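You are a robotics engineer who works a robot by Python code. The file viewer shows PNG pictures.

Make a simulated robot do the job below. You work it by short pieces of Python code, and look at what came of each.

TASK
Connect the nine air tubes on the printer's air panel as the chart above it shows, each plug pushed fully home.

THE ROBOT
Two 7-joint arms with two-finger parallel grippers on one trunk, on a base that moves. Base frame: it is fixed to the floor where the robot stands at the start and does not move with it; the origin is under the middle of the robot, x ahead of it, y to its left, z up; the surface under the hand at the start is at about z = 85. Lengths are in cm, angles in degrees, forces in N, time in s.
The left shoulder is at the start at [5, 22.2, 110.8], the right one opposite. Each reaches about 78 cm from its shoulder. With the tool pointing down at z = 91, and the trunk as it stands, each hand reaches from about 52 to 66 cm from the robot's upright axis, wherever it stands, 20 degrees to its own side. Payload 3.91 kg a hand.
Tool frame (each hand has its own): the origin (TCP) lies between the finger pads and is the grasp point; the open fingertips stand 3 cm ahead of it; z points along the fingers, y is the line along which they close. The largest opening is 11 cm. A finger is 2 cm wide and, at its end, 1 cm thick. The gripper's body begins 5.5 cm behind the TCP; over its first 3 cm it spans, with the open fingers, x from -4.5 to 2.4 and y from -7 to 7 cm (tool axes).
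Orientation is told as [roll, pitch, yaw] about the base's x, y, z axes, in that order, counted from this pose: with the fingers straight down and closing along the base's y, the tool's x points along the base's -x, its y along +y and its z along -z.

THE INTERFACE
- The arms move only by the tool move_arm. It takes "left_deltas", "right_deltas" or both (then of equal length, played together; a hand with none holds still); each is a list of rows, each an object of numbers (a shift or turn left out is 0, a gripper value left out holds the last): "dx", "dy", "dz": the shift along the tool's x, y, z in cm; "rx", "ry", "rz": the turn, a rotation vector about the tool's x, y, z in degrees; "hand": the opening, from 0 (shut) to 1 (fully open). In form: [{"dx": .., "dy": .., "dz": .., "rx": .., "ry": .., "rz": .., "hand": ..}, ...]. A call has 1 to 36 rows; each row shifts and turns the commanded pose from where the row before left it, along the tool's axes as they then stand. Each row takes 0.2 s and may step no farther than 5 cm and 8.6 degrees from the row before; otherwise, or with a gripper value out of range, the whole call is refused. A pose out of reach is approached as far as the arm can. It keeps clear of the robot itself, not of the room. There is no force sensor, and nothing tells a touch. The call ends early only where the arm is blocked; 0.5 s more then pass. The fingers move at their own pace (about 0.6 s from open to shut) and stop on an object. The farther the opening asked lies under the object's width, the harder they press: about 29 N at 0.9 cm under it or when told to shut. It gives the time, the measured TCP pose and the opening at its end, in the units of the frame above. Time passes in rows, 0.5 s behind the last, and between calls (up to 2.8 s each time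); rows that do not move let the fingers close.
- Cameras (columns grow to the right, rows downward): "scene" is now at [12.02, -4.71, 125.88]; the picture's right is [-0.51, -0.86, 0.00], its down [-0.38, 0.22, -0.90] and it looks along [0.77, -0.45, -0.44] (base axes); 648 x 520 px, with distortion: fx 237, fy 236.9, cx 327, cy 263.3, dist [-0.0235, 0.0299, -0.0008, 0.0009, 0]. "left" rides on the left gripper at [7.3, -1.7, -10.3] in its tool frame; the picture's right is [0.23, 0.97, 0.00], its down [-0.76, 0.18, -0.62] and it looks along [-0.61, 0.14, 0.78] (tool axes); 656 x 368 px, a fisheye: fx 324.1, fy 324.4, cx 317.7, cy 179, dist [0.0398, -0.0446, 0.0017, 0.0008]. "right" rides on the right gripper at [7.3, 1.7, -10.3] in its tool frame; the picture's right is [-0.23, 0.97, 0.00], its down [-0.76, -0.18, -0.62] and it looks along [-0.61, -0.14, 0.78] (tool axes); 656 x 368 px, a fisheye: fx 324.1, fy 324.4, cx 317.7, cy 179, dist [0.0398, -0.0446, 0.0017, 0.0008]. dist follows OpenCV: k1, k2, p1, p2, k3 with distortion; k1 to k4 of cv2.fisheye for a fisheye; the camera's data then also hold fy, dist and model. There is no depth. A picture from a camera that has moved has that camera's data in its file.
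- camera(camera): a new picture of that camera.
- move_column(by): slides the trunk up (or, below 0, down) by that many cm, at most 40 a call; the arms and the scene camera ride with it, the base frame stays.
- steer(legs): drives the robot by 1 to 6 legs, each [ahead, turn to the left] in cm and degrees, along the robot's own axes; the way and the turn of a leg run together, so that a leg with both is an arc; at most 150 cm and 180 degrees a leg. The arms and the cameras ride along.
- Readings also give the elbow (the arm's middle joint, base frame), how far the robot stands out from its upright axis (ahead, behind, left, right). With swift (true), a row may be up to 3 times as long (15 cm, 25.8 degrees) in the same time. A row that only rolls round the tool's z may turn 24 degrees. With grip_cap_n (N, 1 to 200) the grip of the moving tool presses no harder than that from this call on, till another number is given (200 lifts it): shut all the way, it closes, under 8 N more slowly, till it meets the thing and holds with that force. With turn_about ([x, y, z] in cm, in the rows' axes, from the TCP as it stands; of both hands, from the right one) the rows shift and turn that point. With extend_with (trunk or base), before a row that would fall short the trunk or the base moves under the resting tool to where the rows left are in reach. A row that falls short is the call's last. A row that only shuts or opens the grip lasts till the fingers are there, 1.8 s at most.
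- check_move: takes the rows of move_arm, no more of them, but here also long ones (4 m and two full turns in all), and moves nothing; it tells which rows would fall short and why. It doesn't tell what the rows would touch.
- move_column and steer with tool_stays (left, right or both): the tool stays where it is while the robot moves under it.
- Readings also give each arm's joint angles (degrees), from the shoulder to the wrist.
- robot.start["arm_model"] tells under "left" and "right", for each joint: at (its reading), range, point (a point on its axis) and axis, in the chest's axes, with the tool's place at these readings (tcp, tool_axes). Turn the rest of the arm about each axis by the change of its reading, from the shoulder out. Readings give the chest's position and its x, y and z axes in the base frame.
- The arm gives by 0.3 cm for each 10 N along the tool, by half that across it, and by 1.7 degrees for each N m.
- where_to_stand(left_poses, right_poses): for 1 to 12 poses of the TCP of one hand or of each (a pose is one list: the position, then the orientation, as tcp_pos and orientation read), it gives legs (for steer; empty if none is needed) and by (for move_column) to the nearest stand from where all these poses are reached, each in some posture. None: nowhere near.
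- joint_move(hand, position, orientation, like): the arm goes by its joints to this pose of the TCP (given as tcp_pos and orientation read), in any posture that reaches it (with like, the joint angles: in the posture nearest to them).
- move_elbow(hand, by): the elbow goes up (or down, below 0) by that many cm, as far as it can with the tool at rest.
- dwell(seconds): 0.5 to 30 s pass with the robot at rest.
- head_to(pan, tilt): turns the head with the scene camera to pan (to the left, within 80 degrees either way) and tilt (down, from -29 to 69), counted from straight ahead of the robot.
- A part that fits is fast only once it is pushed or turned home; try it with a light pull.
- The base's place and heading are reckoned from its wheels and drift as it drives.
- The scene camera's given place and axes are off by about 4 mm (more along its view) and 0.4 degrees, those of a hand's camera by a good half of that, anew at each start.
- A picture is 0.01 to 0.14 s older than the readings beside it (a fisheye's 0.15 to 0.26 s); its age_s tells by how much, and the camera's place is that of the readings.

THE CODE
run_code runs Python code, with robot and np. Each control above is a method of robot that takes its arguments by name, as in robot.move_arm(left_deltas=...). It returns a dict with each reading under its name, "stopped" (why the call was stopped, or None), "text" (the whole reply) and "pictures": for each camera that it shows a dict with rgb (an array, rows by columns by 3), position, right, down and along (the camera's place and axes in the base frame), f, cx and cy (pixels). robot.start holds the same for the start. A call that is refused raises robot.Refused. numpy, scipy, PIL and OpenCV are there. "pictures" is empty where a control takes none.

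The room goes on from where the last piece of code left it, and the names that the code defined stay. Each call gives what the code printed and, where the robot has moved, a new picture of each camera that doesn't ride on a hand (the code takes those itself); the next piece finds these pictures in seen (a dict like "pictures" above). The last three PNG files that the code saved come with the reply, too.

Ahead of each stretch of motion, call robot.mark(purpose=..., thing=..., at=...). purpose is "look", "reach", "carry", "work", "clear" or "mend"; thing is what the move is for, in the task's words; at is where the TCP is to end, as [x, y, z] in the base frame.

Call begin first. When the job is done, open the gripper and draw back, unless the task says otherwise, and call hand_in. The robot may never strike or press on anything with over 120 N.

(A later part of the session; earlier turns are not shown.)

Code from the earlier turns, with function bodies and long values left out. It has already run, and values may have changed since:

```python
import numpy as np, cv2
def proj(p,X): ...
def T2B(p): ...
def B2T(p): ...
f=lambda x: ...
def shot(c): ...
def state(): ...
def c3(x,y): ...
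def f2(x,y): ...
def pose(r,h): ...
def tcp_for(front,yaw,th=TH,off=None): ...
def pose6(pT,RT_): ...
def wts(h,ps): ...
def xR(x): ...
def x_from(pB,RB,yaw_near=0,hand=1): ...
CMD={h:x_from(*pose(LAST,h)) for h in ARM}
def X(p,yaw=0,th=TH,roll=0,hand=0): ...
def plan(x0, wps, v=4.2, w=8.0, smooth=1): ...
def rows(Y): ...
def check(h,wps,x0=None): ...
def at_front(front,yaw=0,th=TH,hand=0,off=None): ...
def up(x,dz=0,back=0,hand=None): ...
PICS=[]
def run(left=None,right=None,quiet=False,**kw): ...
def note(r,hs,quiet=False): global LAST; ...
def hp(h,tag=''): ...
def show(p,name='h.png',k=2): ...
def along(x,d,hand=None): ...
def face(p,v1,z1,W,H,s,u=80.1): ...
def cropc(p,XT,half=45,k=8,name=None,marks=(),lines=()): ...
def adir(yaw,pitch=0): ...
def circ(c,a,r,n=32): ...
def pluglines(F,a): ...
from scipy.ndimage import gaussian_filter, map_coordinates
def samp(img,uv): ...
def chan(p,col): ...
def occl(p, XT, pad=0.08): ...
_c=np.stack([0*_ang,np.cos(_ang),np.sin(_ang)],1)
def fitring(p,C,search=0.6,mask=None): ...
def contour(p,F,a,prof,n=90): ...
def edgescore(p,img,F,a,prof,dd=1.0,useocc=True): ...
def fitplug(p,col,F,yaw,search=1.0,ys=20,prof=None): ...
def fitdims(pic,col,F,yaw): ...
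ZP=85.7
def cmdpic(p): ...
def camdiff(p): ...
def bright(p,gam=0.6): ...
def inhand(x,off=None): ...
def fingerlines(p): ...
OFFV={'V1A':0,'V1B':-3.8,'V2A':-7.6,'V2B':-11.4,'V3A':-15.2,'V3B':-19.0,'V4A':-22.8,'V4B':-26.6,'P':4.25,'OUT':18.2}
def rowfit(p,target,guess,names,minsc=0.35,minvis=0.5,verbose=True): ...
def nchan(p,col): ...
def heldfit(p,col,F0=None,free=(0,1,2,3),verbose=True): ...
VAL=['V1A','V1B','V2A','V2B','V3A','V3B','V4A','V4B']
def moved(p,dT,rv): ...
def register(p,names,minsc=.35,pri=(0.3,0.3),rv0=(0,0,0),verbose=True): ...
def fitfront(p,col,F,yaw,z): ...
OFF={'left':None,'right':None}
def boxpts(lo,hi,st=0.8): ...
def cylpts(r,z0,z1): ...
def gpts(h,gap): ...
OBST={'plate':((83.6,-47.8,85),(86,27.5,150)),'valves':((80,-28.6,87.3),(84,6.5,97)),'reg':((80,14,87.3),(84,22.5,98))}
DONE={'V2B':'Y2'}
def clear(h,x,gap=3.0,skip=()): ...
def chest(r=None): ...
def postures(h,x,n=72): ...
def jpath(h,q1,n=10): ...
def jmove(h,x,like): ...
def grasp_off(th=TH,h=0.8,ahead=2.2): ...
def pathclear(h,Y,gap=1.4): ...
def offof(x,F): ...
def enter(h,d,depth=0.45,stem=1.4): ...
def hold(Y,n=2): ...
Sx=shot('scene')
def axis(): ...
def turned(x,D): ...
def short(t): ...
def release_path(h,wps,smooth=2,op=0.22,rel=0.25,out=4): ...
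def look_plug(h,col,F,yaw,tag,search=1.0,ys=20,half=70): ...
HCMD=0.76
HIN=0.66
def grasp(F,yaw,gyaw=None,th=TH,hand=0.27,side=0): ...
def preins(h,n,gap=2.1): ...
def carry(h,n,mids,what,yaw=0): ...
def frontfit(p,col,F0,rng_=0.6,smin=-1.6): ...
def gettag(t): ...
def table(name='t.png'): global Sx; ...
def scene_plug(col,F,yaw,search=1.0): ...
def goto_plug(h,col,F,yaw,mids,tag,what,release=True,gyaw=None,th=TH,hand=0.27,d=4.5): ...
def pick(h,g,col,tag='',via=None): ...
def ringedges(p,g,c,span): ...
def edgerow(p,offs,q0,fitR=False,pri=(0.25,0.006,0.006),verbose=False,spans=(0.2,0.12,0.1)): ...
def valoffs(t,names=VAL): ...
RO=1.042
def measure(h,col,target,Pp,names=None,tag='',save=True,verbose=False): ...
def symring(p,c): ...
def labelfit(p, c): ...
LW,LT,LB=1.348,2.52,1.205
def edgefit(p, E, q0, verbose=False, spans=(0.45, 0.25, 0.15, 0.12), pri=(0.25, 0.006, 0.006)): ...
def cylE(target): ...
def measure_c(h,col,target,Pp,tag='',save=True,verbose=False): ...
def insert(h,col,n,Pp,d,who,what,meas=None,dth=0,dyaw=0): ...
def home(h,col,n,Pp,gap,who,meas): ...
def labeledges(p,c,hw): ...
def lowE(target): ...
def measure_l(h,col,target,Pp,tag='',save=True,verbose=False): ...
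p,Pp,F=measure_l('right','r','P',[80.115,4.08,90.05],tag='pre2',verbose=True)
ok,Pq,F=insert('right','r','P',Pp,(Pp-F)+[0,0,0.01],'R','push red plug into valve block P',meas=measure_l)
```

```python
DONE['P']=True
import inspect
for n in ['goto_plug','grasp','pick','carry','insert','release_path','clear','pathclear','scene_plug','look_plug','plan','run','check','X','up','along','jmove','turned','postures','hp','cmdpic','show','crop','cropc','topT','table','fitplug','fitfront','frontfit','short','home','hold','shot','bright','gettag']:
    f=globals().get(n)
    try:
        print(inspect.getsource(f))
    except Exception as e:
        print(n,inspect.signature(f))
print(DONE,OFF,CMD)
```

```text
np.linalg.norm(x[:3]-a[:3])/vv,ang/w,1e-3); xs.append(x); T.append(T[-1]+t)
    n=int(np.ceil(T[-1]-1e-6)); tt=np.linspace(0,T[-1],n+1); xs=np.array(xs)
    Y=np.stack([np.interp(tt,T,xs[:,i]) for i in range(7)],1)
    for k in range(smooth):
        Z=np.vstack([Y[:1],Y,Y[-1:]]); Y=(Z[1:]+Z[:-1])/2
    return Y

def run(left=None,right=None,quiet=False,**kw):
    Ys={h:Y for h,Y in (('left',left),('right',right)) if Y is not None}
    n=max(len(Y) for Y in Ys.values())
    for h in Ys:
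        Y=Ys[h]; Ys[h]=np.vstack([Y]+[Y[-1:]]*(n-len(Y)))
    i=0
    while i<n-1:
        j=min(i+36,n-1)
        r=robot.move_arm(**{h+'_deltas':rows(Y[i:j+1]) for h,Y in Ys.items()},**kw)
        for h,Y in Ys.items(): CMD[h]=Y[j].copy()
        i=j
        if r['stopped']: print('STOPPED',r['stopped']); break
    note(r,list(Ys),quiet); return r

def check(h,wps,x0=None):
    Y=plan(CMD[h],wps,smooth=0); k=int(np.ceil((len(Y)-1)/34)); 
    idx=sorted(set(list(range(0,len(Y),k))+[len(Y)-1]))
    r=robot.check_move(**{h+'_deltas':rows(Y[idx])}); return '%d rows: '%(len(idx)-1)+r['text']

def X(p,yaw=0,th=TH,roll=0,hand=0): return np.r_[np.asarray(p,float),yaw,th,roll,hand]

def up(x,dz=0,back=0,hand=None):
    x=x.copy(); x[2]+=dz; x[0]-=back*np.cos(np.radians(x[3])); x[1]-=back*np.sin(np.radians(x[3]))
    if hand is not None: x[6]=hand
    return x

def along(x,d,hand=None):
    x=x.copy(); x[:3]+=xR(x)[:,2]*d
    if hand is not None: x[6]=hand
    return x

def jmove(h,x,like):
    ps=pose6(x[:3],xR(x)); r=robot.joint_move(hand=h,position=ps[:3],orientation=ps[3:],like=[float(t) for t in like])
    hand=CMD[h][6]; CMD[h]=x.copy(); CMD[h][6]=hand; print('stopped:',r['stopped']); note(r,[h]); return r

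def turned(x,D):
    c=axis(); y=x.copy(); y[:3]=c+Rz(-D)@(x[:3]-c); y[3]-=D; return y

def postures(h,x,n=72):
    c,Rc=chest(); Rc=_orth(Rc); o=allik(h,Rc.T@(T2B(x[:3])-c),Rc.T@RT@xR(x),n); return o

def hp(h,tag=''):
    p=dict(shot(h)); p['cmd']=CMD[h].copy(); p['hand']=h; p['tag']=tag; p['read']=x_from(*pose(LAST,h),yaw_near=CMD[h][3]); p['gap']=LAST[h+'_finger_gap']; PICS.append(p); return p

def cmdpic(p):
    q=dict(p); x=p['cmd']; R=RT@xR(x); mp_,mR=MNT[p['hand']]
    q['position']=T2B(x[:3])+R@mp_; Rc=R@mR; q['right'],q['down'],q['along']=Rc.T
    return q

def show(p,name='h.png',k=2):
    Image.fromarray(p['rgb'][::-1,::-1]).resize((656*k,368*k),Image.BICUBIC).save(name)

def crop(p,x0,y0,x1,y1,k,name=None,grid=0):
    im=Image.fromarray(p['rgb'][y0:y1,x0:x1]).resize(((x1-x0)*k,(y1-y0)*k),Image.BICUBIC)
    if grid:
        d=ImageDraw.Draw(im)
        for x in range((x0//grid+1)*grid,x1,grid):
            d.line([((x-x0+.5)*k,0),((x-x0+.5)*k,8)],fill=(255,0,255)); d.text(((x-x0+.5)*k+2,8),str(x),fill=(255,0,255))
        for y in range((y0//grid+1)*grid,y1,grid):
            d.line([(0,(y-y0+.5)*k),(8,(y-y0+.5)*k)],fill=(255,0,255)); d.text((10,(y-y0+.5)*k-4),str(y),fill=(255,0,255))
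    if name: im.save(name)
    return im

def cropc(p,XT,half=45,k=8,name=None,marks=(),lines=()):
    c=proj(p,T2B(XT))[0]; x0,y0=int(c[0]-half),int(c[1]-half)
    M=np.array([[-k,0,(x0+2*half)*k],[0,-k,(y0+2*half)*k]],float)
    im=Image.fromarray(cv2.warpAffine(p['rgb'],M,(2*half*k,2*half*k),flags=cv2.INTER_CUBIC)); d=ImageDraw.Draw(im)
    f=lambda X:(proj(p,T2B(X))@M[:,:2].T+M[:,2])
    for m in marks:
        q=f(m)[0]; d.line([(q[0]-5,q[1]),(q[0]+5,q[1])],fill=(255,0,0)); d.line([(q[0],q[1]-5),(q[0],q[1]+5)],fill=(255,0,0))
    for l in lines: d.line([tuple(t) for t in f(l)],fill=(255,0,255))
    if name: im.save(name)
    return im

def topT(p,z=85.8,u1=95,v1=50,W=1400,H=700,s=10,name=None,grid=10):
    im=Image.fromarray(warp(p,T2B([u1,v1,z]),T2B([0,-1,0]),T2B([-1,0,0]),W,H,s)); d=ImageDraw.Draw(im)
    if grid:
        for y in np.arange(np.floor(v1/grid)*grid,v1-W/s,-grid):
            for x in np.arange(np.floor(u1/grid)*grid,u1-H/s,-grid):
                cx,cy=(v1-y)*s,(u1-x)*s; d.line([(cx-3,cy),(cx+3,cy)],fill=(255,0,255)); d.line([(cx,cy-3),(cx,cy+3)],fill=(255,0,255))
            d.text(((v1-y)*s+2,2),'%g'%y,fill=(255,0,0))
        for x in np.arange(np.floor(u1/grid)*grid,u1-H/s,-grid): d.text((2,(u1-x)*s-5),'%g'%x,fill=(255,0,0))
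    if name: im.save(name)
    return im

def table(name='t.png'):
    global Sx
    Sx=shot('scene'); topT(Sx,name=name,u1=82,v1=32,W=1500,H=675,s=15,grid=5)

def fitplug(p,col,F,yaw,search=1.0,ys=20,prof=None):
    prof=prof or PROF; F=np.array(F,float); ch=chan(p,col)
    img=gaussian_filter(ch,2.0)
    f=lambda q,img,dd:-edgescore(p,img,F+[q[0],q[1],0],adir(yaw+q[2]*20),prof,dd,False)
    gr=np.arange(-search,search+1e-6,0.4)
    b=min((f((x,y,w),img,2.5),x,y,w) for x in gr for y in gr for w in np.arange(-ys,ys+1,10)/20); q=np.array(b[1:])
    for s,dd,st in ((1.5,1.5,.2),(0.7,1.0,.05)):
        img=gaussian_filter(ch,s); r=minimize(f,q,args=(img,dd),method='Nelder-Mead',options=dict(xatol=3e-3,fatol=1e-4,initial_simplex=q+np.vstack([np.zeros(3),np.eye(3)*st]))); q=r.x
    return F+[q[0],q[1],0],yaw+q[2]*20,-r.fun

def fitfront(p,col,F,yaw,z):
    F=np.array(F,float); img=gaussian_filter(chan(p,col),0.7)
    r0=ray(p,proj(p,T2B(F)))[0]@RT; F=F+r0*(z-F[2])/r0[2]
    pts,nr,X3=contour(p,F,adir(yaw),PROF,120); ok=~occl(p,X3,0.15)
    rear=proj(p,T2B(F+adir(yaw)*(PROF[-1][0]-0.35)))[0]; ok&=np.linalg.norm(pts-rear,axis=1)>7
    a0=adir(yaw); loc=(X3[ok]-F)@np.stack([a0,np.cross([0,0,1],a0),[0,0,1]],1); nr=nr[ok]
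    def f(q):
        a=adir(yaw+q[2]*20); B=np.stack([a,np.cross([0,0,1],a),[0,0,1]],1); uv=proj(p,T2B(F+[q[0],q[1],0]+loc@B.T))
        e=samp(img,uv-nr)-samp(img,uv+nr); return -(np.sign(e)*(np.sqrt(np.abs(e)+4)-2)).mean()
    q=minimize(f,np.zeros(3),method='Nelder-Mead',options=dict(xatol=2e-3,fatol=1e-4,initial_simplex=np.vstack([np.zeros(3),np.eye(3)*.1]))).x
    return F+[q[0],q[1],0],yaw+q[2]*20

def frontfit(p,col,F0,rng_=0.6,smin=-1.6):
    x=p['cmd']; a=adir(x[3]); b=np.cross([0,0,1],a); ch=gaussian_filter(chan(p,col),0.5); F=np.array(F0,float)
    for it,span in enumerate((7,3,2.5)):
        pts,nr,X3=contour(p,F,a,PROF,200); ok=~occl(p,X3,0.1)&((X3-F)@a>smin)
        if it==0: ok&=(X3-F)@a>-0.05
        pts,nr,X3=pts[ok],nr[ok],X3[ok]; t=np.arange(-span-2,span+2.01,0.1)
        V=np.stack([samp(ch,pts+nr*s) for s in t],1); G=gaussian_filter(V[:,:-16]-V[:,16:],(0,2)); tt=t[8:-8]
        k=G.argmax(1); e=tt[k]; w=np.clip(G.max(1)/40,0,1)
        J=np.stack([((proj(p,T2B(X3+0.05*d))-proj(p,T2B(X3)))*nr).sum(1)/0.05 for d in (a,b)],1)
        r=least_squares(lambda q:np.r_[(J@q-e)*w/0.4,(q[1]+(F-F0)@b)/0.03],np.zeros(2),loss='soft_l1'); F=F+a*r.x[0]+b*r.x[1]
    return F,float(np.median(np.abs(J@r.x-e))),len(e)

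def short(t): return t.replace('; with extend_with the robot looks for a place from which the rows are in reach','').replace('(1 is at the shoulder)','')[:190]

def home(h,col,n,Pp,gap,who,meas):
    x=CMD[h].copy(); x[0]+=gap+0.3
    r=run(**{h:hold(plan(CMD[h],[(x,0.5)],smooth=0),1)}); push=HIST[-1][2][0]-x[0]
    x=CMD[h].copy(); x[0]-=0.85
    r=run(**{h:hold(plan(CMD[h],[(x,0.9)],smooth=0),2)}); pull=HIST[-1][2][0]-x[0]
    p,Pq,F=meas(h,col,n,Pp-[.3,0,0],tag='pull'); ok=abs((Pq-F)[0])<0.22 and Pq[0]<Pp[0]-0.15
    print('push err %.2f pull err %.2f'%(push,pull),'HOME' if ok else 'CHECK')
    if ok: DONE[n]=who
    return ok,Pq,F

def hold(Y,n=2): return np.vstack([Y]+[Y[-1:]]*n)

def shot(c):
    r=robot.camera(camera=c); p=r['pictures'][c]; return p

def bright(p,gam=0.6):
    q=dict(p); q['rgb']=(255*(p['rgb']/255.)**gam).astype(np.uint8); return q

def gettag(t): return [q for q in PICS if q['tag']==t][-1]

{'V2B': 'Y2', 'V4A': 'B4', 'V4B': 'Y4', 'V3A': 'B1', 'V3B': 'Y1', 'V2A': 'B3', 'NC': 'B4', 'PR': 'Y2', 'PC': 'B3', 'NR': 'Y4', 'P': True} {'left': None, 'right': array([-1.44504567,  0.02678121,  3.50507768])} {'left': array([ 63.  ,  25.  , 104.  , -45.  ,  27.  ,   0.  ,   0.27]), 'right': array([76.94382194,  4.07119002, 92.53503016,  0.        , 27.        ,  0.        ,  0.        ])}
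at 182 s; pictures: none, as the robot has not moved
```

```python
table()
FRb,yRb=scene_plug('r',[64.8,-13.6],-88)
cropc(Sx,FRb,half=40,k=12,name='c.png',lines=pluglines(FRb,adir(yRb)))
print(OBST)
print([ (q['tag']) for q in PICS[-12:]])
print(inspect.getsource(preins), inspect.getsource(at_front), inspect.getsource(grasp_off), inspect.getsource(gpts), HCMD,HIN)
```

```text
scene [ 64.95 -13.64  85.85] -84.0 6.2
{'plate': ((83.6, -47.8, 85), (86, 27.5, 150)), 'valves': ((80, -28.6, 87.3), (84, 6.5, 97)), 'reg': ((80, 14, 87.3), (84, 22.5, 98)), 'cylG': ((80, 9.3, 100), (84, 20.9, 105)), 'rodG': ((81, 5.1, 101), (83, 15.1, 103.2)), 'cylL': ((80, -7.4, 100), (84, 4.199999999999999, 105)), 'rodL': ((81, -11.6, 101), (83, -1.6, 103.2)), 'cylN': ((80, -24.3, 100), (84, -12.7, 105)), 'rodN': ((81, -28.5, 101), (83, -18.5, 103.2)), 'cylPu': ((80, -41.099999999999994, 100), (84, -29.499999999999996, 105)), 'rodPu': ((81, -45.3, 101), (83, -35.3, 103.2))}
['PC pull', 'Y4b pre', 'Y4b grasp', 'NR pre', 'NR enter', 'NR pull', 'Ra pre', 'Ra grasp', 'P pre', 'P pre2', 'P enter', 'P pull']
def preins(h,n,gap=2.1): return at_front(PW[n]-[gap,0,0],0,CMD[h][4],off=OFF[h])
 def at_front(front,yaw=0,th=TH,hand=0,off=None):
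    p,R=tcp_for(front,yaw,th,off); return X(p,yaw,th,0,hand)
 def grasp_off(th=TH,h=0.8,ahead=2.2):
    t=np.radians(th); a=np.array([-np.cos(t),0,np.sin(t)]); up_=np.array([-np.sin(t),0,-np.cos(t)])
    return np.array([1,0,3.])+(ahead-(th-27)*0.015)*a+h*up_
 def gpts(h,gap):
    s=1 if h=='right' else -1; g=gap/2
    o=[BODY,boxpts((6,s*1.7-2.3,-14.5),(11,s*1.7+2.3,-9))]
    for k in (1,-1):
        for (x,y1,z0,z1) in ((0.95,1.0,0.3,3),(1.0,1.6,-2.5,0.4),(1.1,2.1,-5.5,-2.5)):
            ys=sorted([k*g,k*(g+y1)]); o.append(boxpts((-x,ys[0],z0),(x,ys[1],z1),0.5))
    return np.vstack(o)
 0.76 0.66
at 182 s; pictures: t.png, c.png
```

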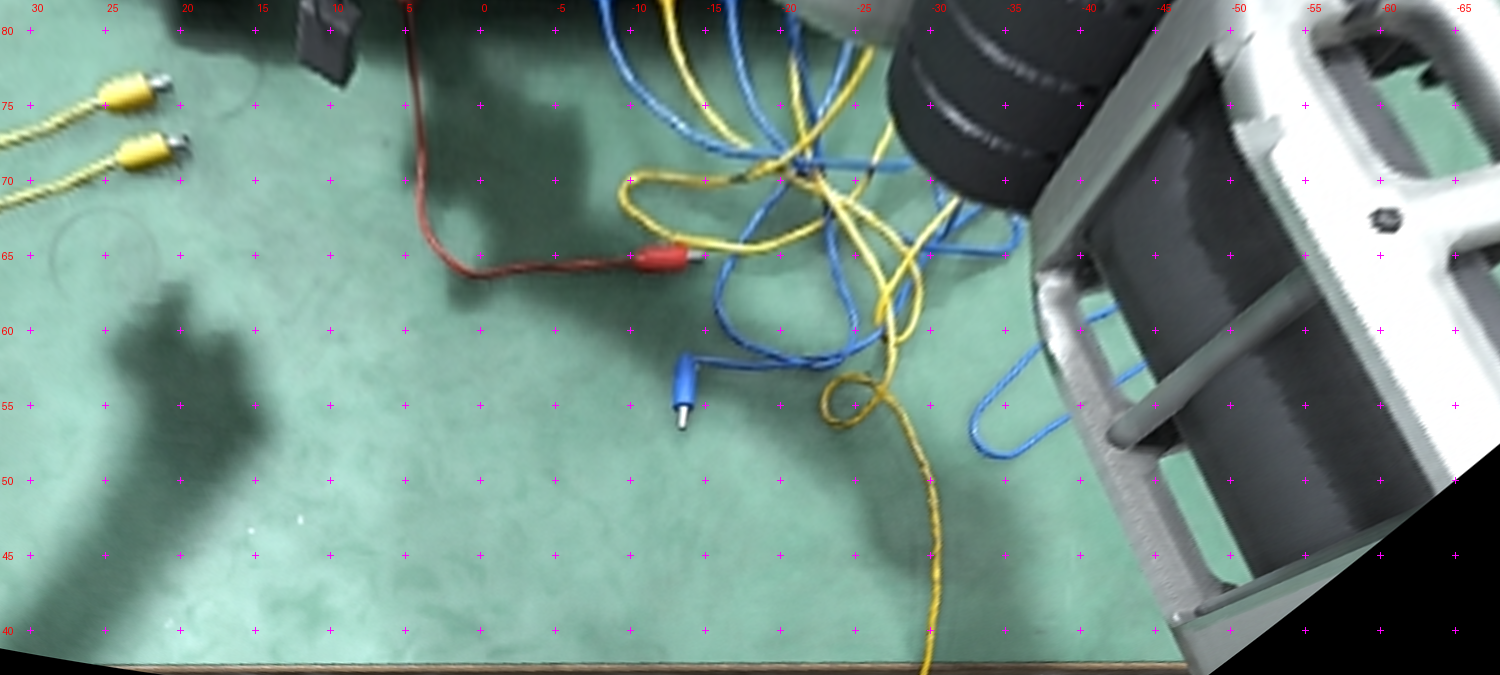

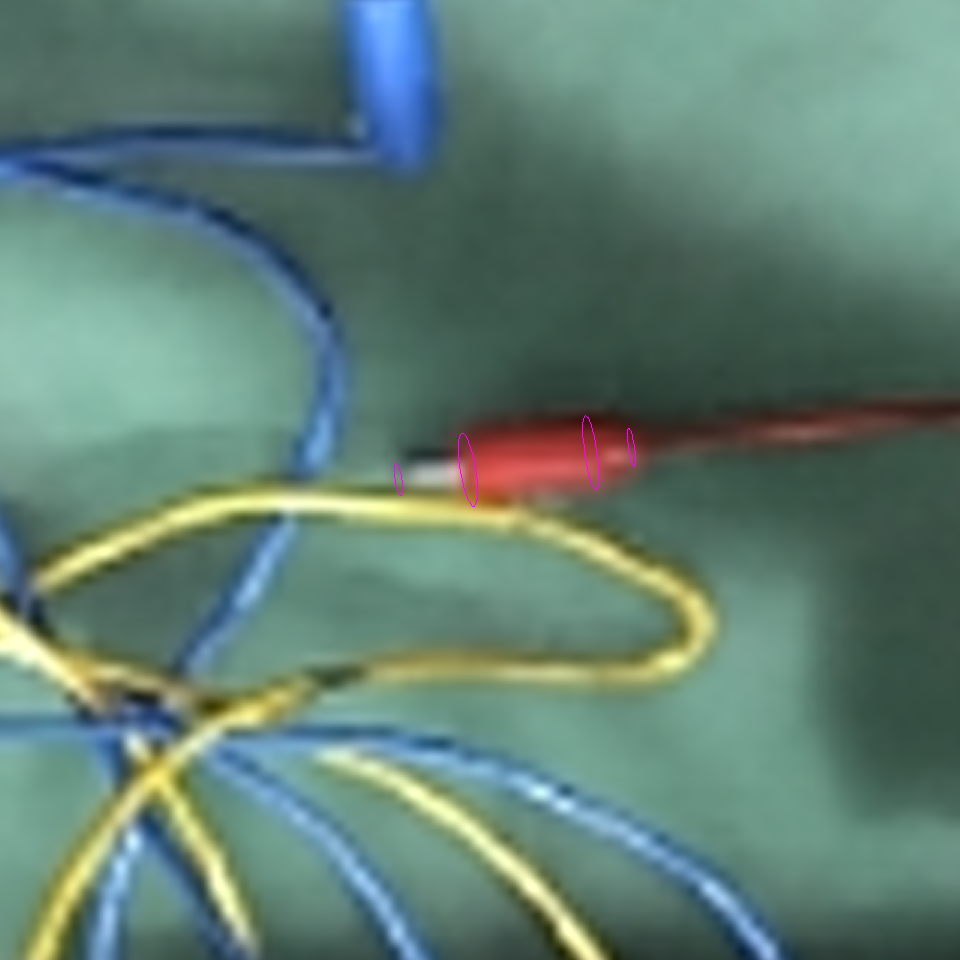

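```python
pl=hp('left','park'); show(pl)
print(B2T(np.array(Sx['position'])), B2T(np.array(pl['position'])))
print(proj(pl,T2B(FRb)))
cropc(pl,FRb,half=50,k=9,name='c.png',lines=pluglines(FRb,adir(yRb)))
```

```text
[ 30.68892524  -4.95220838 131.08      ] [ 54.20567252  31.90952784 109.97      ]
[[121.74528324 109.55681988]]
at 182 s; pictures: h.png, c.png
```

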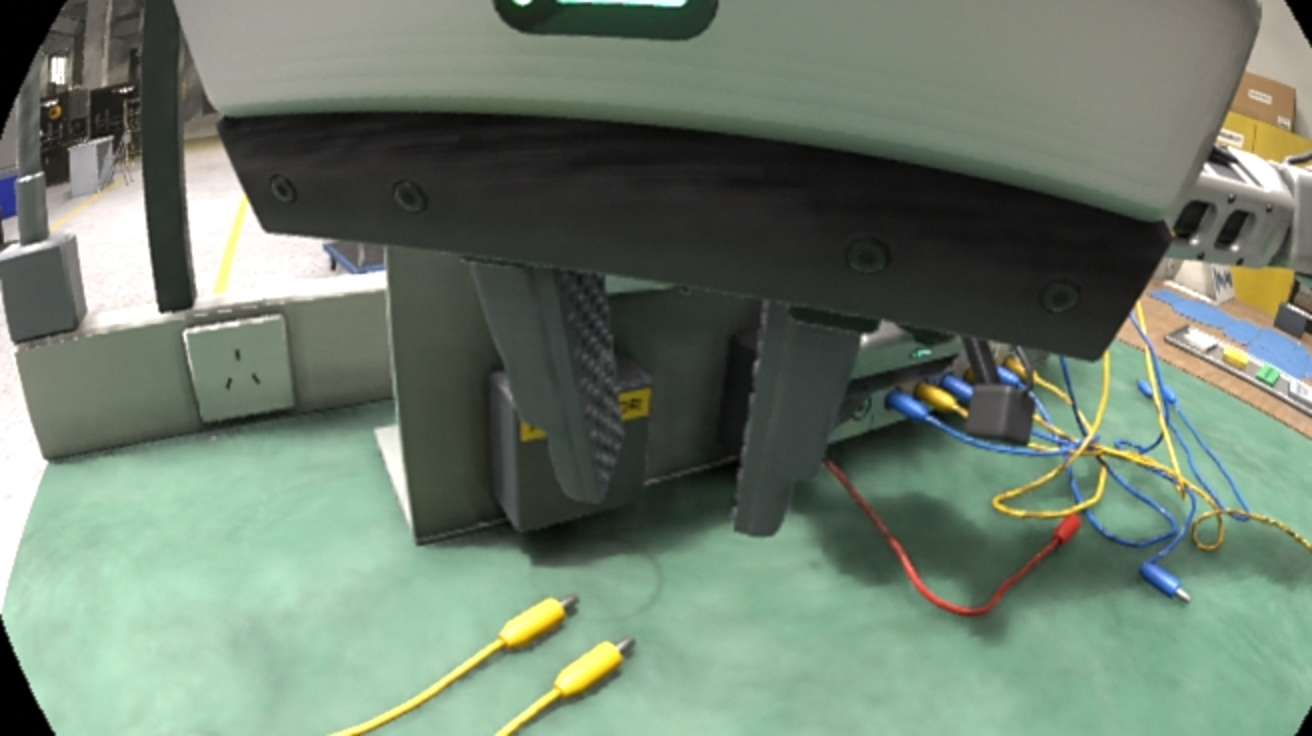

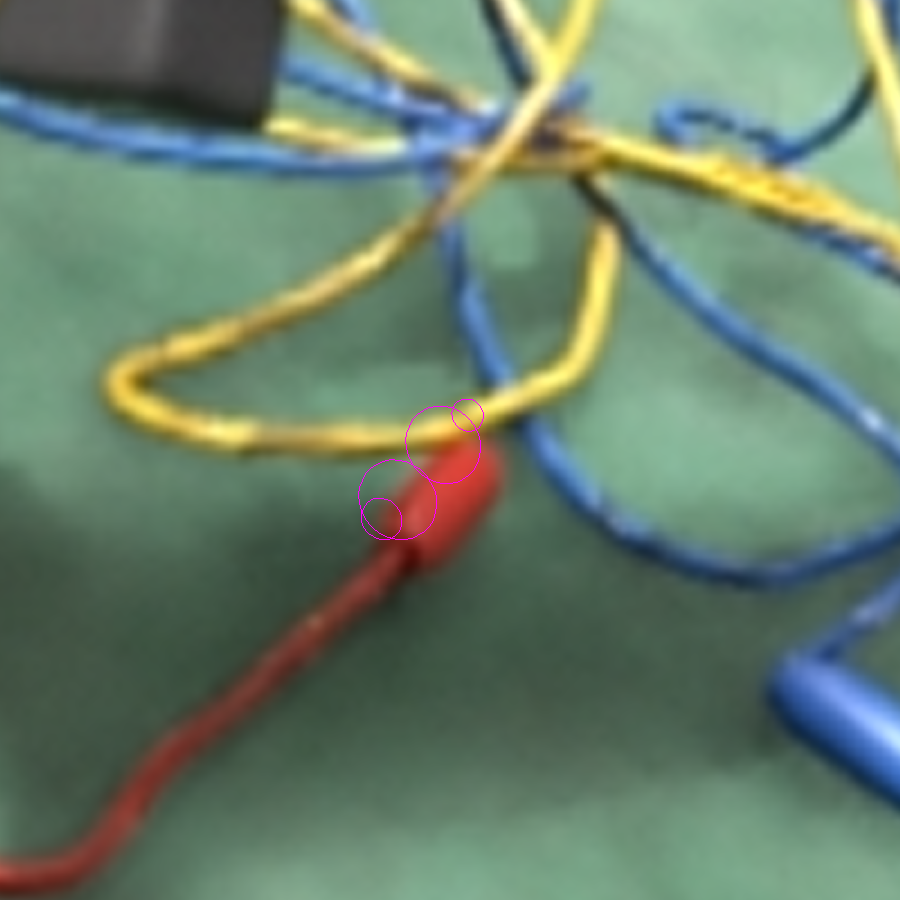

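```python
def tube3d(ps,col,lo,hi,st=0.15,thr=25):
    g=np.stack(np.meshgrid(*[np.arange(a,b,st) for a,b in zip(lo,hi)],indexing='ij'),-1); G=g.reshape(-1,3)
    sc=[]
    for p in ps:
        ch=gaussian_filter(chan(p,col),0.5); sc.append(samp(ch,proj(p,T2B(G))))
    return g,[s.reshape(g.shape[:3]) for s in sc]
# remove scene/hand bias with the red plug as common point
Fl,yl,s=fitplug(pl,'r',[64.5,-13.6,ZP],-85,1.0,10); print('left view plug',Fl,yl,s)
g,sc=tube3d([Sx,pl],'y',[60,-22,85],[73,-7,92])
m=np.minimum(sc[0]/np.percentile(sc[0],99.5),sc[1]/np.percentile(sc[1],99.5))
for j in range(0,g.shape[1],7):
    M=m[:,j,:]; 
    from scipy.ndimage import maximum_filter
    pk=np.argwhere((M==maximum_filter(M,9))&(M>0.45))
    print('v %.1f'%g[0,j,0,1],[(round(g[i,j,k,0],1),round(g[i,j,k,2],1),round(M[i,k],2)) for i,k in pk])
```

```text
left view plug [ 64.34404207 -13.49061605  85.7       ] -84.6541534151417 6.0119391092891075
v -22.0 [(np.float64(67.0), np.float64(88.5), np.float64(0.51)), (np.float64(68.1), np.float64(87.6), np.float64(0.77)), (np.float64(72.7), np.float64(85.8), np.float64(0.59))]
v -21.0 [(np.float64(64.2), np.float64(89.4), np.float64(0.52)), (np.float64(65.2), np.float64(87.4), np.float64(0.6)), (np.float64(66.6), np.float64(89.1), np.float64(0.58)), (np.float64(67.6), np.float64(88.2), np.float64(0.49)), (np.float64(70.6), np.float64(88.5), np.float64(0.57)), (np.float64(71.8), np.float64(86.4), np.float64(0.55))]
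v -19.9 [(np.float64(63.0), np.float64(90.3), np.float64(0.6)), (np.float64(65.1), np.float64(87.0), np.float64(0.59)), (np.float64(67.8), np.float64(90.6), np.float64(0.62)), (np.float64(72.0), np.float64(88.9), np.float64(0.49))]
v -18.9 [(np.float64(62.2), np.float64(90.9), np.float64(0.59)), (np.float64(64.5), np.float64(87.4), np.float64(0.61))]
v -17.8 [(np.float64(61.5), np.float64(91.3), np.float64(0.6)), (np.float64(64.2), np.float64(87.6), np.float64(0.61)), (np.float64(66.9), np.float64(90.1), np.float64(0.53))]
v -16.8 [(np.float64(61.0), np.float64(91.6), np.float64(0.64))]
v -15.7 [(np.float64(64.0), np.float64(87.9), np.float64(0.45))]
v -14.7 [(np.float64(63.6), np.float64(88.6), np.float64(0.65)), (np.float64(66.3), np.float64(85.0), np.float64(0.53)), (np.float64(66.4), np.float64(90.0), np.float64(0.48)), (np.float64(67.8), np.float64(88.0), np.float64(0.45))]
v -13.6 [(np.float64(63.3), np.float64(89.1), np.float64(0.75)), (np.float64(64.6), np.float64(91.8), np.float64(0.51)), (np.float64(65.1), np.float64(86.1), np.float64(0.92)), (np.float64(66.6), np.float64(85.0), np.float64(0.78))]
v -12.6 [(np.float64(63.1), np.float64(89.5), np.float64(0.81)), (np.float64(63.3), np.float64(88.8), np.float64(0.84)), (np.float64(64.3), np.float64(86.4), np.float64(1.04))]
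v -11.5 [(np.float64(62.8), np.float64(90.4), np.float64(0.5)), (np.float64(63.3), np.float64(88.6), np.float64(0.67)), (np.float64(64.0), np.float64(86.8), np.float64(0.97)), (np.float64(67.8), np.float64(85.0), np.float64(0.54))]
v -10.5 [(np.float64(62.8), np.float64(91.2), np.float64(0.57)), (np.float64(63.4), np.float64(87.6), np.float64(0.73)), (np.float64(66.4), np.float64(90.1), np.float64(0.47)), (np.float64(68.2), np.float64(85.3), np.float64(0.58)), (np.float64(69.7), np.float64(86.1), np.float64(0.52))]
v -9.4 [(np.float64(62.8), np.float64(91.9), np.float64(0.59)), (np.float64(66.9), np.float64(89.1), np.float64(0.56)), (np.float64(67.9), np.float64(87.7), np.float64(0.57)), (np.float64(68.7), np.float64(86.1), np.float64(0.59))]
v -8.4 []
v -7.3 []
at 182 s; pictures: none, as the robot has not moved
```

```python
mids=[X([66,0,105],-5,27,0,0.27),X([61,-25,106],-20,27,0,0.27),X([63,-48,100],-42,27,0,0.27)]
res=goto_plug('right','b',np.array([69.3,-59.5,ZP]),-47,mids,'B2a','blue tube plug for V1 A'); print(res); table()
```

```text
25 (3.74, 'valves', 0) 21 rows: every row is in reach
right t=188.1 cmd [ 66.09 -56.05  92.08 -47.    27.     0.     0.27] err [-0.06  0.16  0.01  0.2   0.    0.09] gap 2.96 q [74.6, 78.6, -87.9, 91.0, 60.7, -65.9, 70.4] chest z 117.69
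plug [ 69.31 -59.4   85.7 ] -53.2 5.11 camdiff (array([-0.11,  0.03,  0.23]), array([ 0.16, -0.05,  0.09]))
(array([ 69.30763016, -59.3964184 ,  85.7       ]), np.float64(-53.209483645521665))
at 188 s; pictures: scene, h.png, c.png, t.png
```

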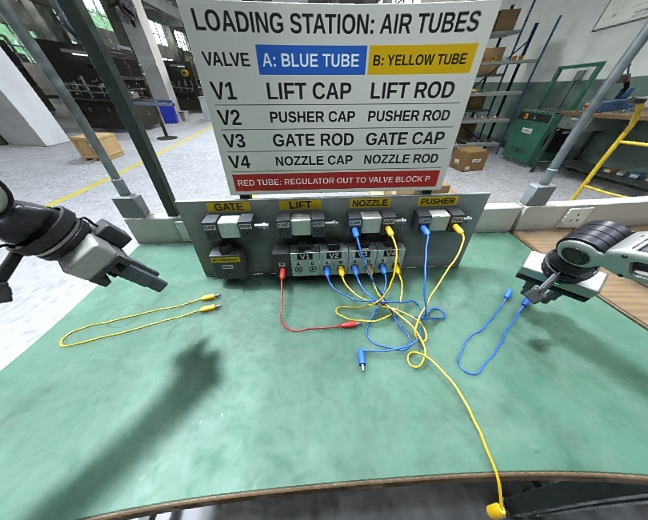

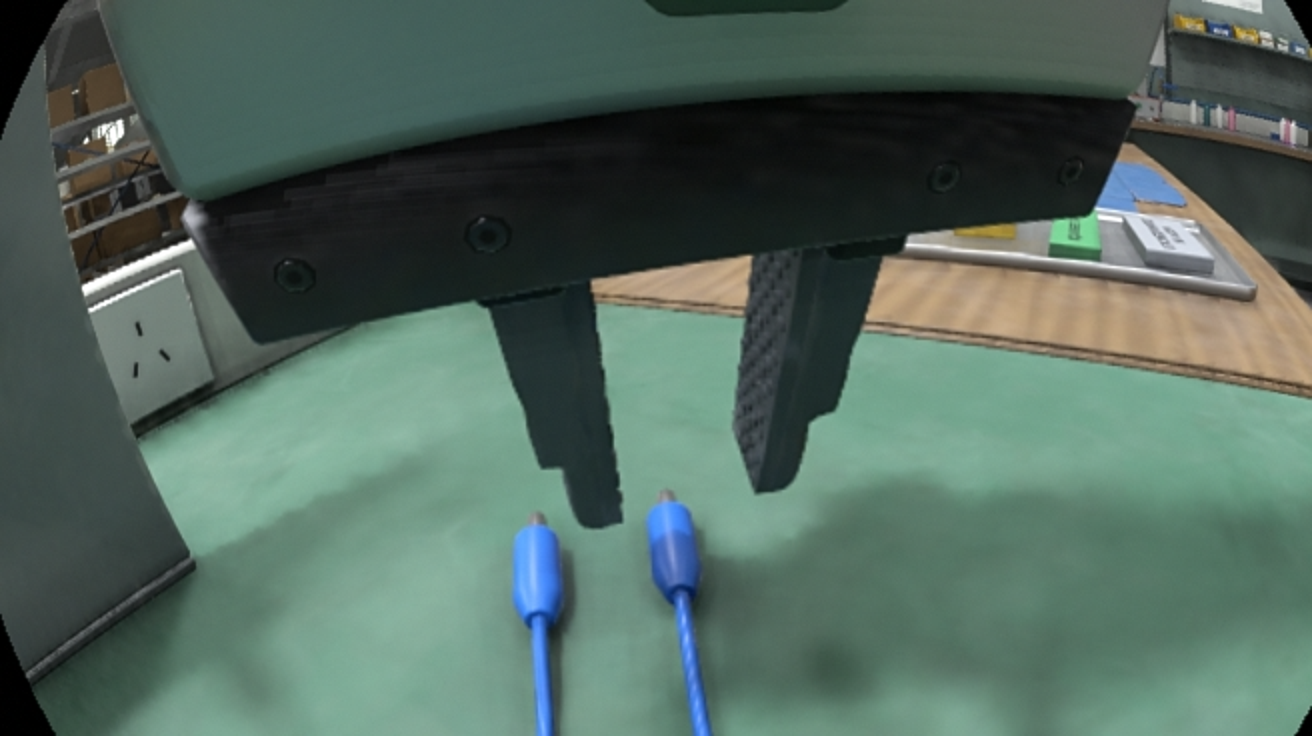

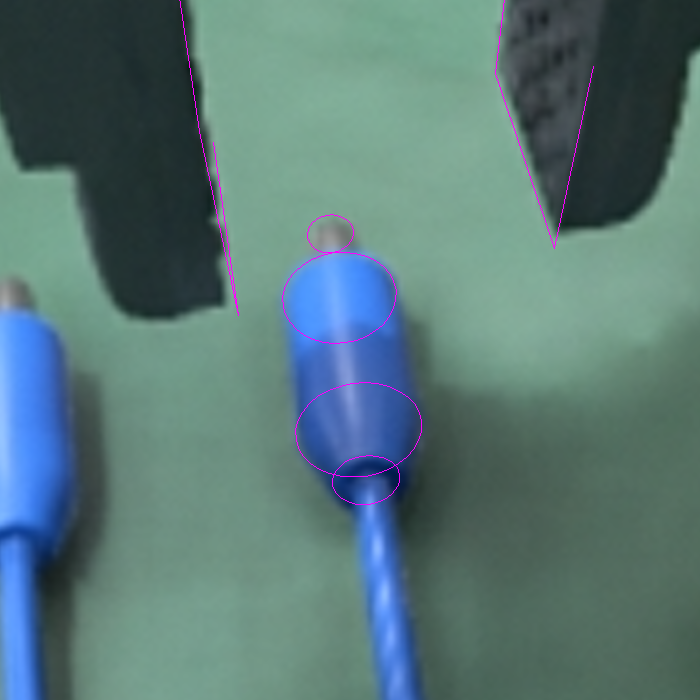

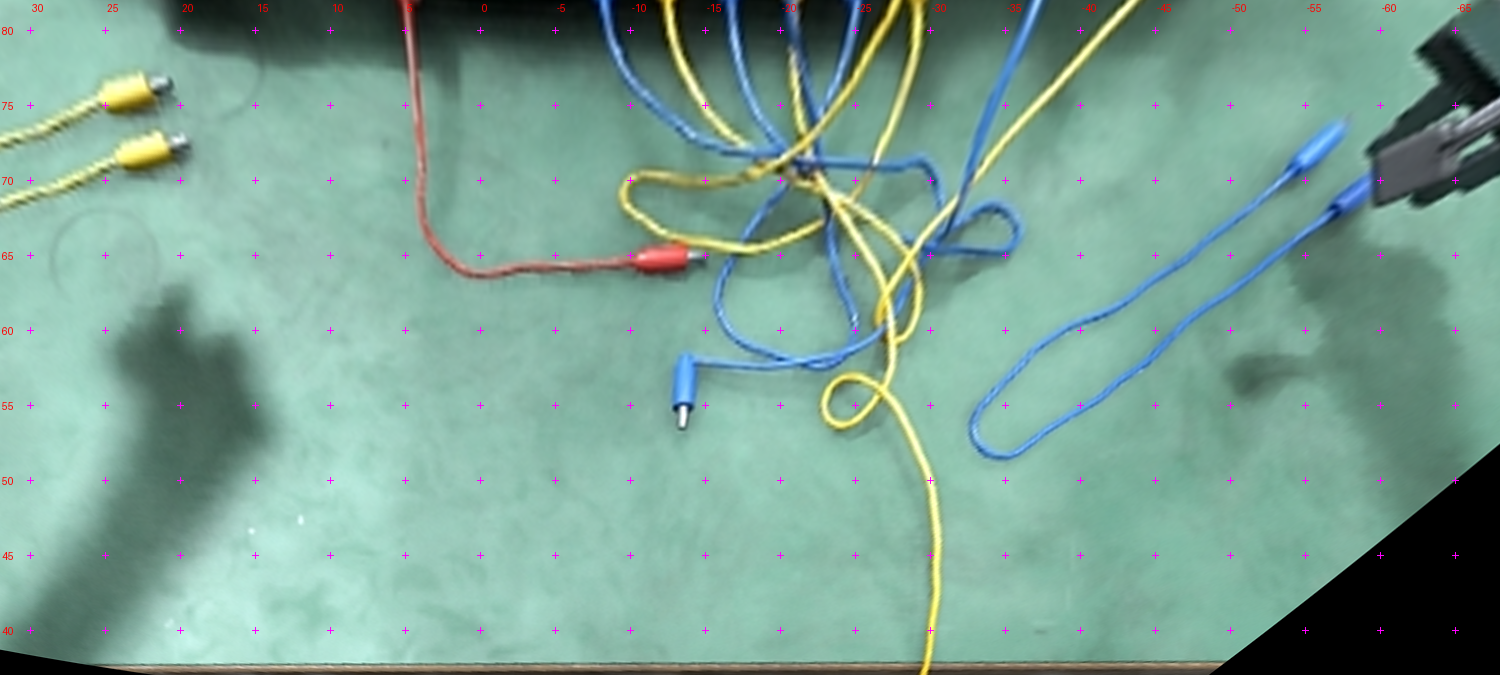

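```python
FB2,yB2=res
g=grasp(Fl,yl,None,35,0.25); pre=up(g,2.2,5.5)
w=[X([63,12,100],-70,32,0,0.25),(up(g,5.5,8.5),4.2),(pre,2.5)]
Y=plan(CMD['left'],w,smooth=2); c=check('left',w+[g]); print(len(Y),pathclear('left',np.vstack([Y,g]),2.8),short(c),g)
if 'every row' in c:
    robot.mark(purpose='reach',thing='red tube plug for regulator OUT',at=list(T2B(g[:3])))
    run(left=hold(Y,2)); res=look_plug('left','r',Fl,yl,'Rb',search=.8,ys=10); table()
```

```text
12 (7.77, 'V2A', 12) 11 rows: every row is in reach [ 64.06625653 -10.52200725  87.97103257 -84.65415342  35.           0.           0.25      ]
left t=190.8 cmd [ 63.55  -5.05  90.17 -84.65  35.     0.     0.25] err [ 0.   -0.17  0.13 -0.12 -0.2   0.25] gap 2.75 q [71.7, 26.1, -87.2, 90.8, 88.9, -53.1, -28.0] chest z 117.51
plug [ 64.37 -13.35  85.7 ] -85.5 6.37 camdiff (array([-0.01, -0.08, -0.05]), array([ 0.28, -0.26, -0.13]))
at 191 s; pictures: scene, h.png, c.png, t.png
```

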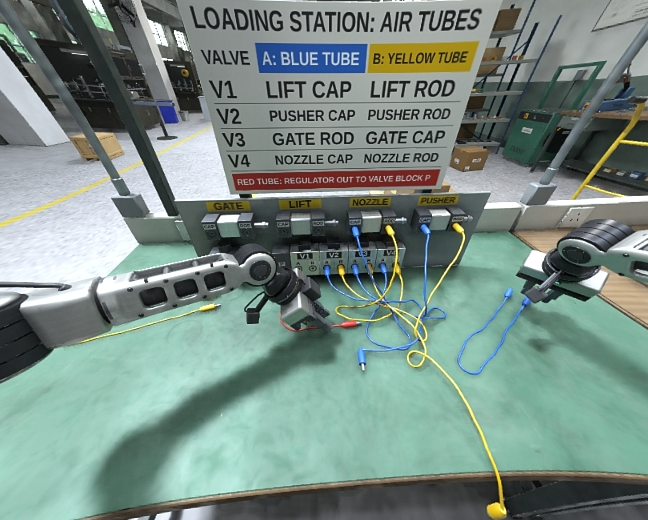

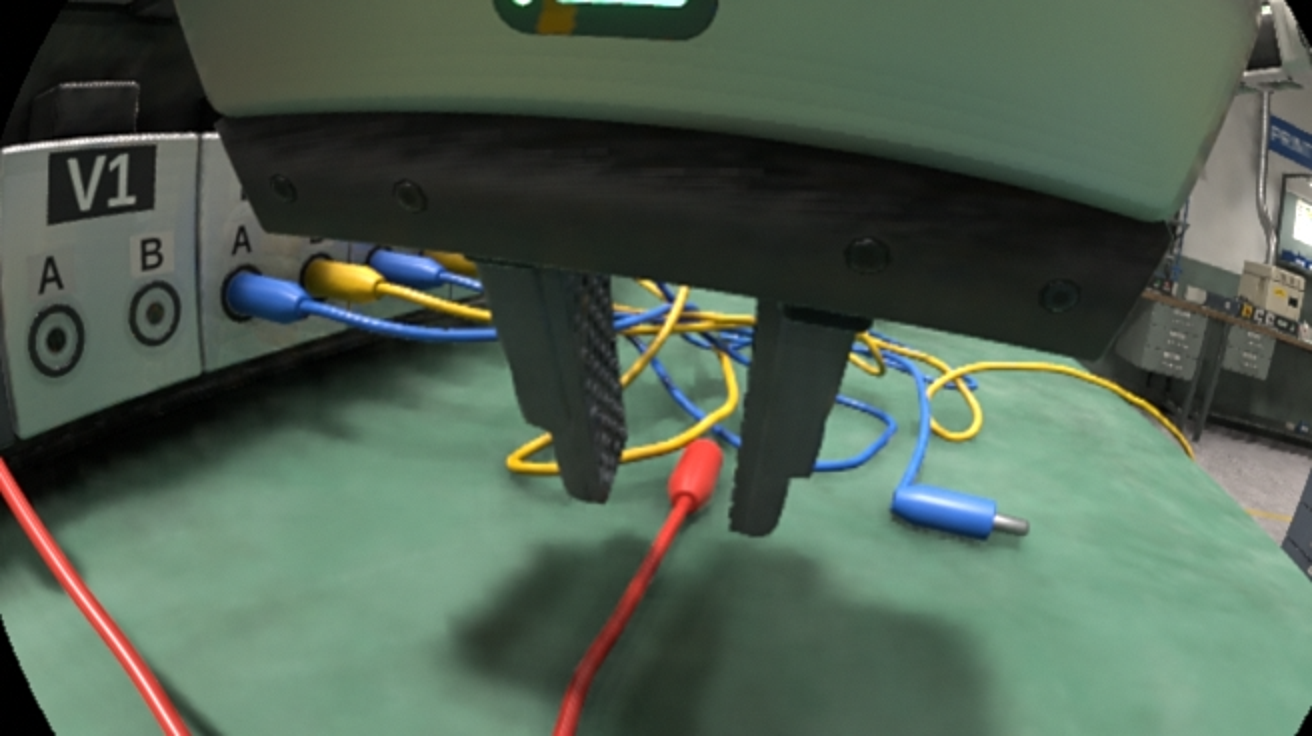

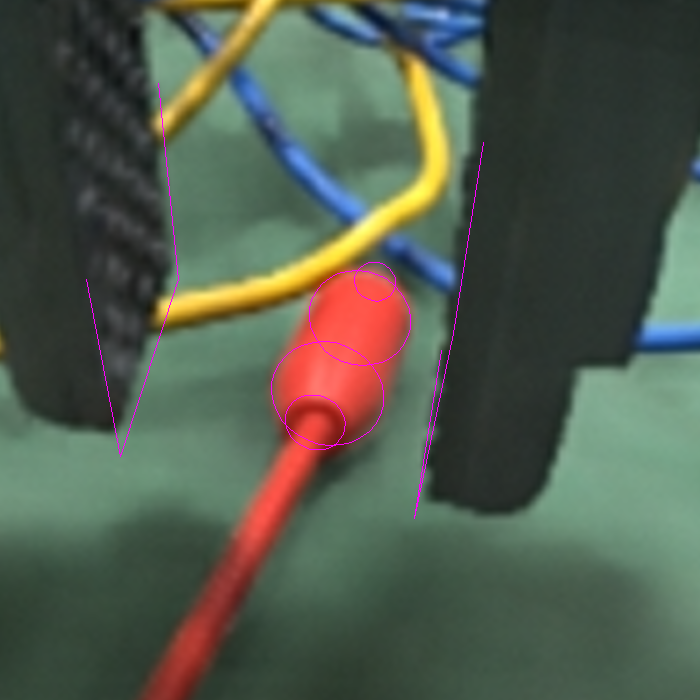

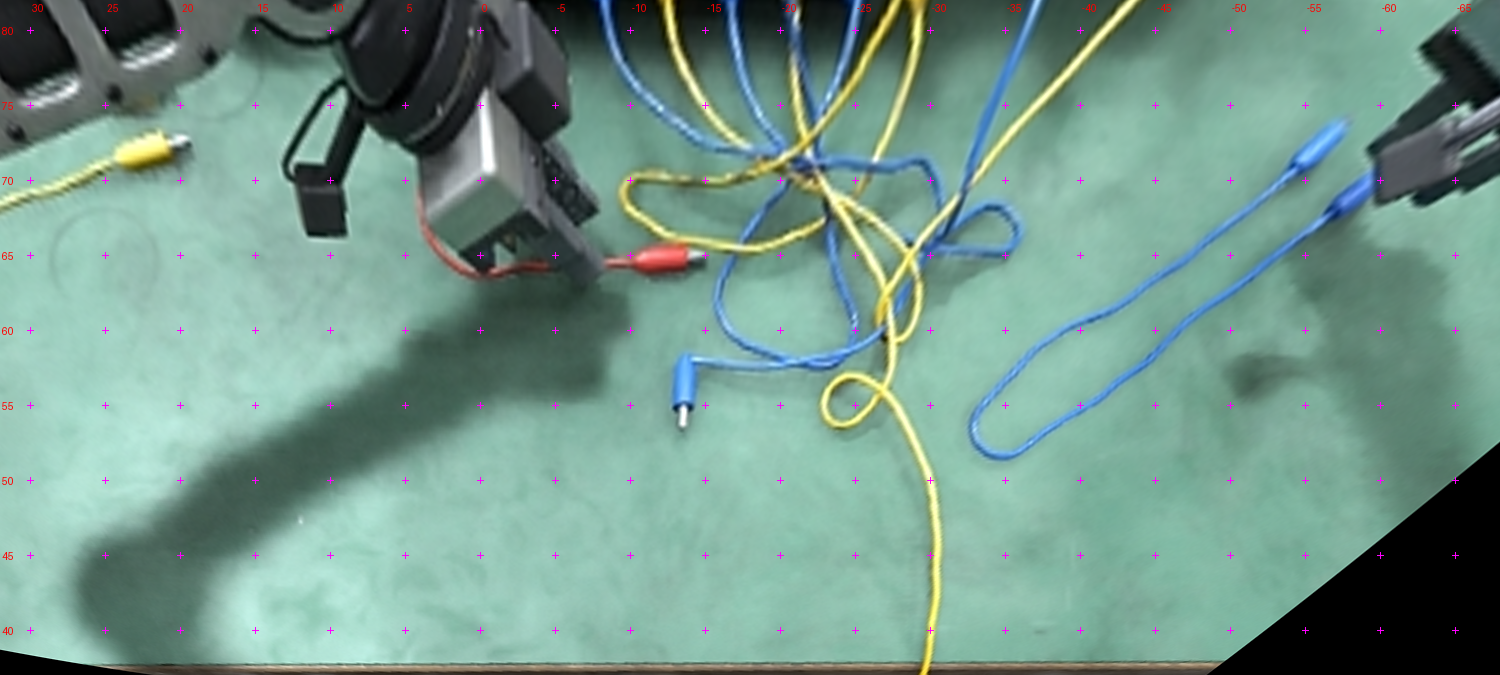

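```python
FRb,yRb=res
p3=cmdpic(gettag('Rb pre'))
def ych(p):
    a=p['rgb'].astype(float); return gaussian_filter(np.clip(np.minimum(a[...,0]-a[...,2],1.3*(a[...,1]-a[...,2])),0,None),0.6)
Sb=dict(Sx); Sb['position']=np.array(Sx['position'])+T2B([-0.55,0.2,0])
plb=dict(pl); plb['position']=np.array(pl['position'])+T2B(FRb-Fl)
st=0.1; g_=np.stack(np.meshgrid(np.arange(61,72,st),np.arange(-18,-7.5,st),np.arange(85,92,st),indexing='ij'),-1); G=g_.reshape(-1,3)
sc=[samp(ych(p),proj(p,T2B(G))).reshape(g_.shape[:3]) for p in (Sb,plb,p3)]
sc=[np.clip(s/np.percentile(s,98),0,1.2) for s in sc]
m=np.minimum(np.minimum(sc[0],sc[1]),sc[2]); m2=np.minimum(sc[0],sc[1])
for j in range(0,g_.shape[1],6):
    o=[]
    for MM in (m,m2):
        M=MM[:,j,:]; pk=np.argwhere((M==maximum_filter(M,15))&(M>0.45)); o.append([(round(float(g_[i,j,k,0]),1),round(float(g_[i,j,k,2]),1),round(float(M[i,k]),2)) for i,k in pk])
    print('v %.1f'%g_[0,j,0,1],o[0],'|',o[1])
```

```text
v -18.0 [(64.3, 86.6, 1.03), (67.2, 89.0, 0.91)] | [(61.2, 91.1, 1.06), (64.3, 86.6, 1.03), (66.1, 90.2, 0.63), (67.2, 89.1, 0.95)]
v -17.4 [(64.2, 86.7, 0.92), (67.1, 89.3, 0.91), (68.3, 87.2, 0.49)] | [(61.0, 91.3, 0.87), (64.1, 86.9, 0.92), (65.8, 90.4, 0.75), (67.0, 89.4, 0.96), (68.3, 87.2, 0.49)]
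v -16.8 [(64.0, 87.0, 0.48), (65.6, 85.0, 0.72), (66.9, 89.4, 0.8), (68.2, 87.4, 0.49)] | [(61.0, 91.4, 0.47), (63.8, 87.3, 0.54), (65.6, 85.0, 0.72), (65.6, 90.5, 0.82), (66.7, 89.6, 0.88), (68.2, 87.4, 0.49)]
v -16.2 [(64.4, 86.6, 0.92), (65.3, 85.4, 0.99), (65.9, 90.0, 0.46), (68.4, 87.0, 0.61)] | [(64.4, 86.6, 0.92), (65.3, 85.4, 0.99), (65.4, 90.9, 0.73), (68.6, 86.7, 0.65), (70.1, 88.3, 0.46)]
v -15.6 [(64.0, 87.2, 1.04), (65.3, 85.5, 1.01), (68.0, 87.4, 0.72)] | [(63.9, 87.3, 1.06), (64.6, 91.5, 0.48), (65.3, 85.5, 1.01), (65.6, 90.4, 0.5), (68.0, 87.4, 0.72), (69.8, 88.7, 0.63)]
v -15.0 [(64.0, 87.2, 0.97), (67.5, 88.0, 0.61)] | [(63.7, 87.6, 0.98), (65.0, 90.8, 0.7), (67.5, 88.0, 0.61), (68.4, 87.0, 0.59), (70.4, 88.7, 0.58)]
v -14.4 [(63.8, 87.5, 0.85), (65.7, 85.4, 0.91), (67.2, 88.4, 0.49)] | [(63.5, 87.9, 0.87), (64.5, 91.4, 0.67), (65.7, 85.4, 0.91), (67.2, 88.4, 0.49), (68.3, 91.0, 0.55), (70.2, 89.2, 0.58)]
v -13.8 [(63.9, 87.7, 0.96), (65.1, 86.1, 1.12)] | [(63.9, 87.7, 0.96), (64.1, 91.9, 0.57), (65.2, 85.9, 1.12), (68.6, 91.3, 0.67)]
v -13.2 [(63.7, 87.9, 1.06), (64.8, 86.5, 1.15), (70.3, 85.0, 0.51)] | [(63.4, 88.4, 1.06), (64.8, 86.5, 1.15), (68.6, 91.7, 0.53), (69.5, 85.9, 0.51), (69.5, 91.5, 0.55), (70.3, 85.0, 0.51)]
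v -12.6 [(63.6, 88.2, 1.05), (64.7, 86.8, 1.16), (66.9, 88.8, 0.49), (69.9, 85.5, 0.52)] | [(63.3, 88.7, 1.08), (64.7, 86.8, 1.16), (67.3, 88.4, 0.51), (68.1, 87.5, 0.5), (69.8, 85.6, 0.52), (70.1, 91.9, 0.68)]
v -12.0 [(64.3, 87.4, 1.08), (70.3, 85.1, 0.6)] | [(63.2, 88.9, 1.06), (64.3, 87.4, 1.08), (66.8, 89.0, 0.53), (67.7, 88.0, 0.53), (68.5, 87.1, 0.54), (70.3, 85.1, 0.6)]
v -11.4 [(63.4, 88.9, 0.95), (66.0, 86.2, 0.97), (70.4, 85.0, 0.77)] | [(63.0, 89.4, 0.98), (64.2, 87.9, 0.92), (65.9, 86.2, 1.02), (70.4, 85.0, 0.77)]
v -10.8 [(63.4, 89.1, 0.77), (66.0, 86.5, 0.94), (70.1, 85.4, 0.76)] | [(62.9, 89.9, 1.02), (64.1, 88.3, 0.67), (66.0, 86.5, 0.94), (67.5, 88.3, 0.79), (69.2, 86.4, 0.78), (70.1, 85.4, 0.76)]
v -10.2 [(66.2, 86.6, 0.79), (70.0, 85.2, 0.84)] | [(62.7, 90.6, 0.92), (66.2, 86.6, 0.79), (67.0, 88.9, 0.75), (67.4, 85.7, 0.87), (70.0, 85.2, 0.84)]
v -9.6 [(66.0, 87.0, 0.5), (69.2, 85.6, 1.19)] | [(62.8, 91.1, 0.98), (66.9, 89.0, 0.7), (68.6, 86.9, 0.83), (69.3, 85.5, 1.19)]
v -9.0 [(62.9, 91.6, 0.59), (68.1, 86.3, 0.71)] | [(62.7, 91.7, 1.11), (68.1, 86.3, 0.71)]
v -8.4 [] | []
v -7.8 [] | []
at 191 s; pictures: none, as the robot has not moved
```

```python
g=grasp(FRb+0.1*adir(yRb),yRb,None,35,0.22,side=-0.25)
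ok=pick('left',g,'r','Rb',via=up(g,0.4,1.8)); show(PICS[-1])
```

```text
left t=192.5 cmd [ 63.89 -10.5   87.97 -85.47  35.     0.     0.  ] err [ 0.02 -0.06  0.13 -0.08 -0.3   0.  ] gap 1.25 q [70.1, 16.0, -89.0, 82.0, 86.7, -51.0, -27.1] chest z 117.63
camdiff [-0.07 -0.14  0.01] [0.32 0.01 0.09]
OFF [-1.14  0.07  3.69] along 0.07 ok True
at 193 s; pictures: scene, g.png, h.png
```

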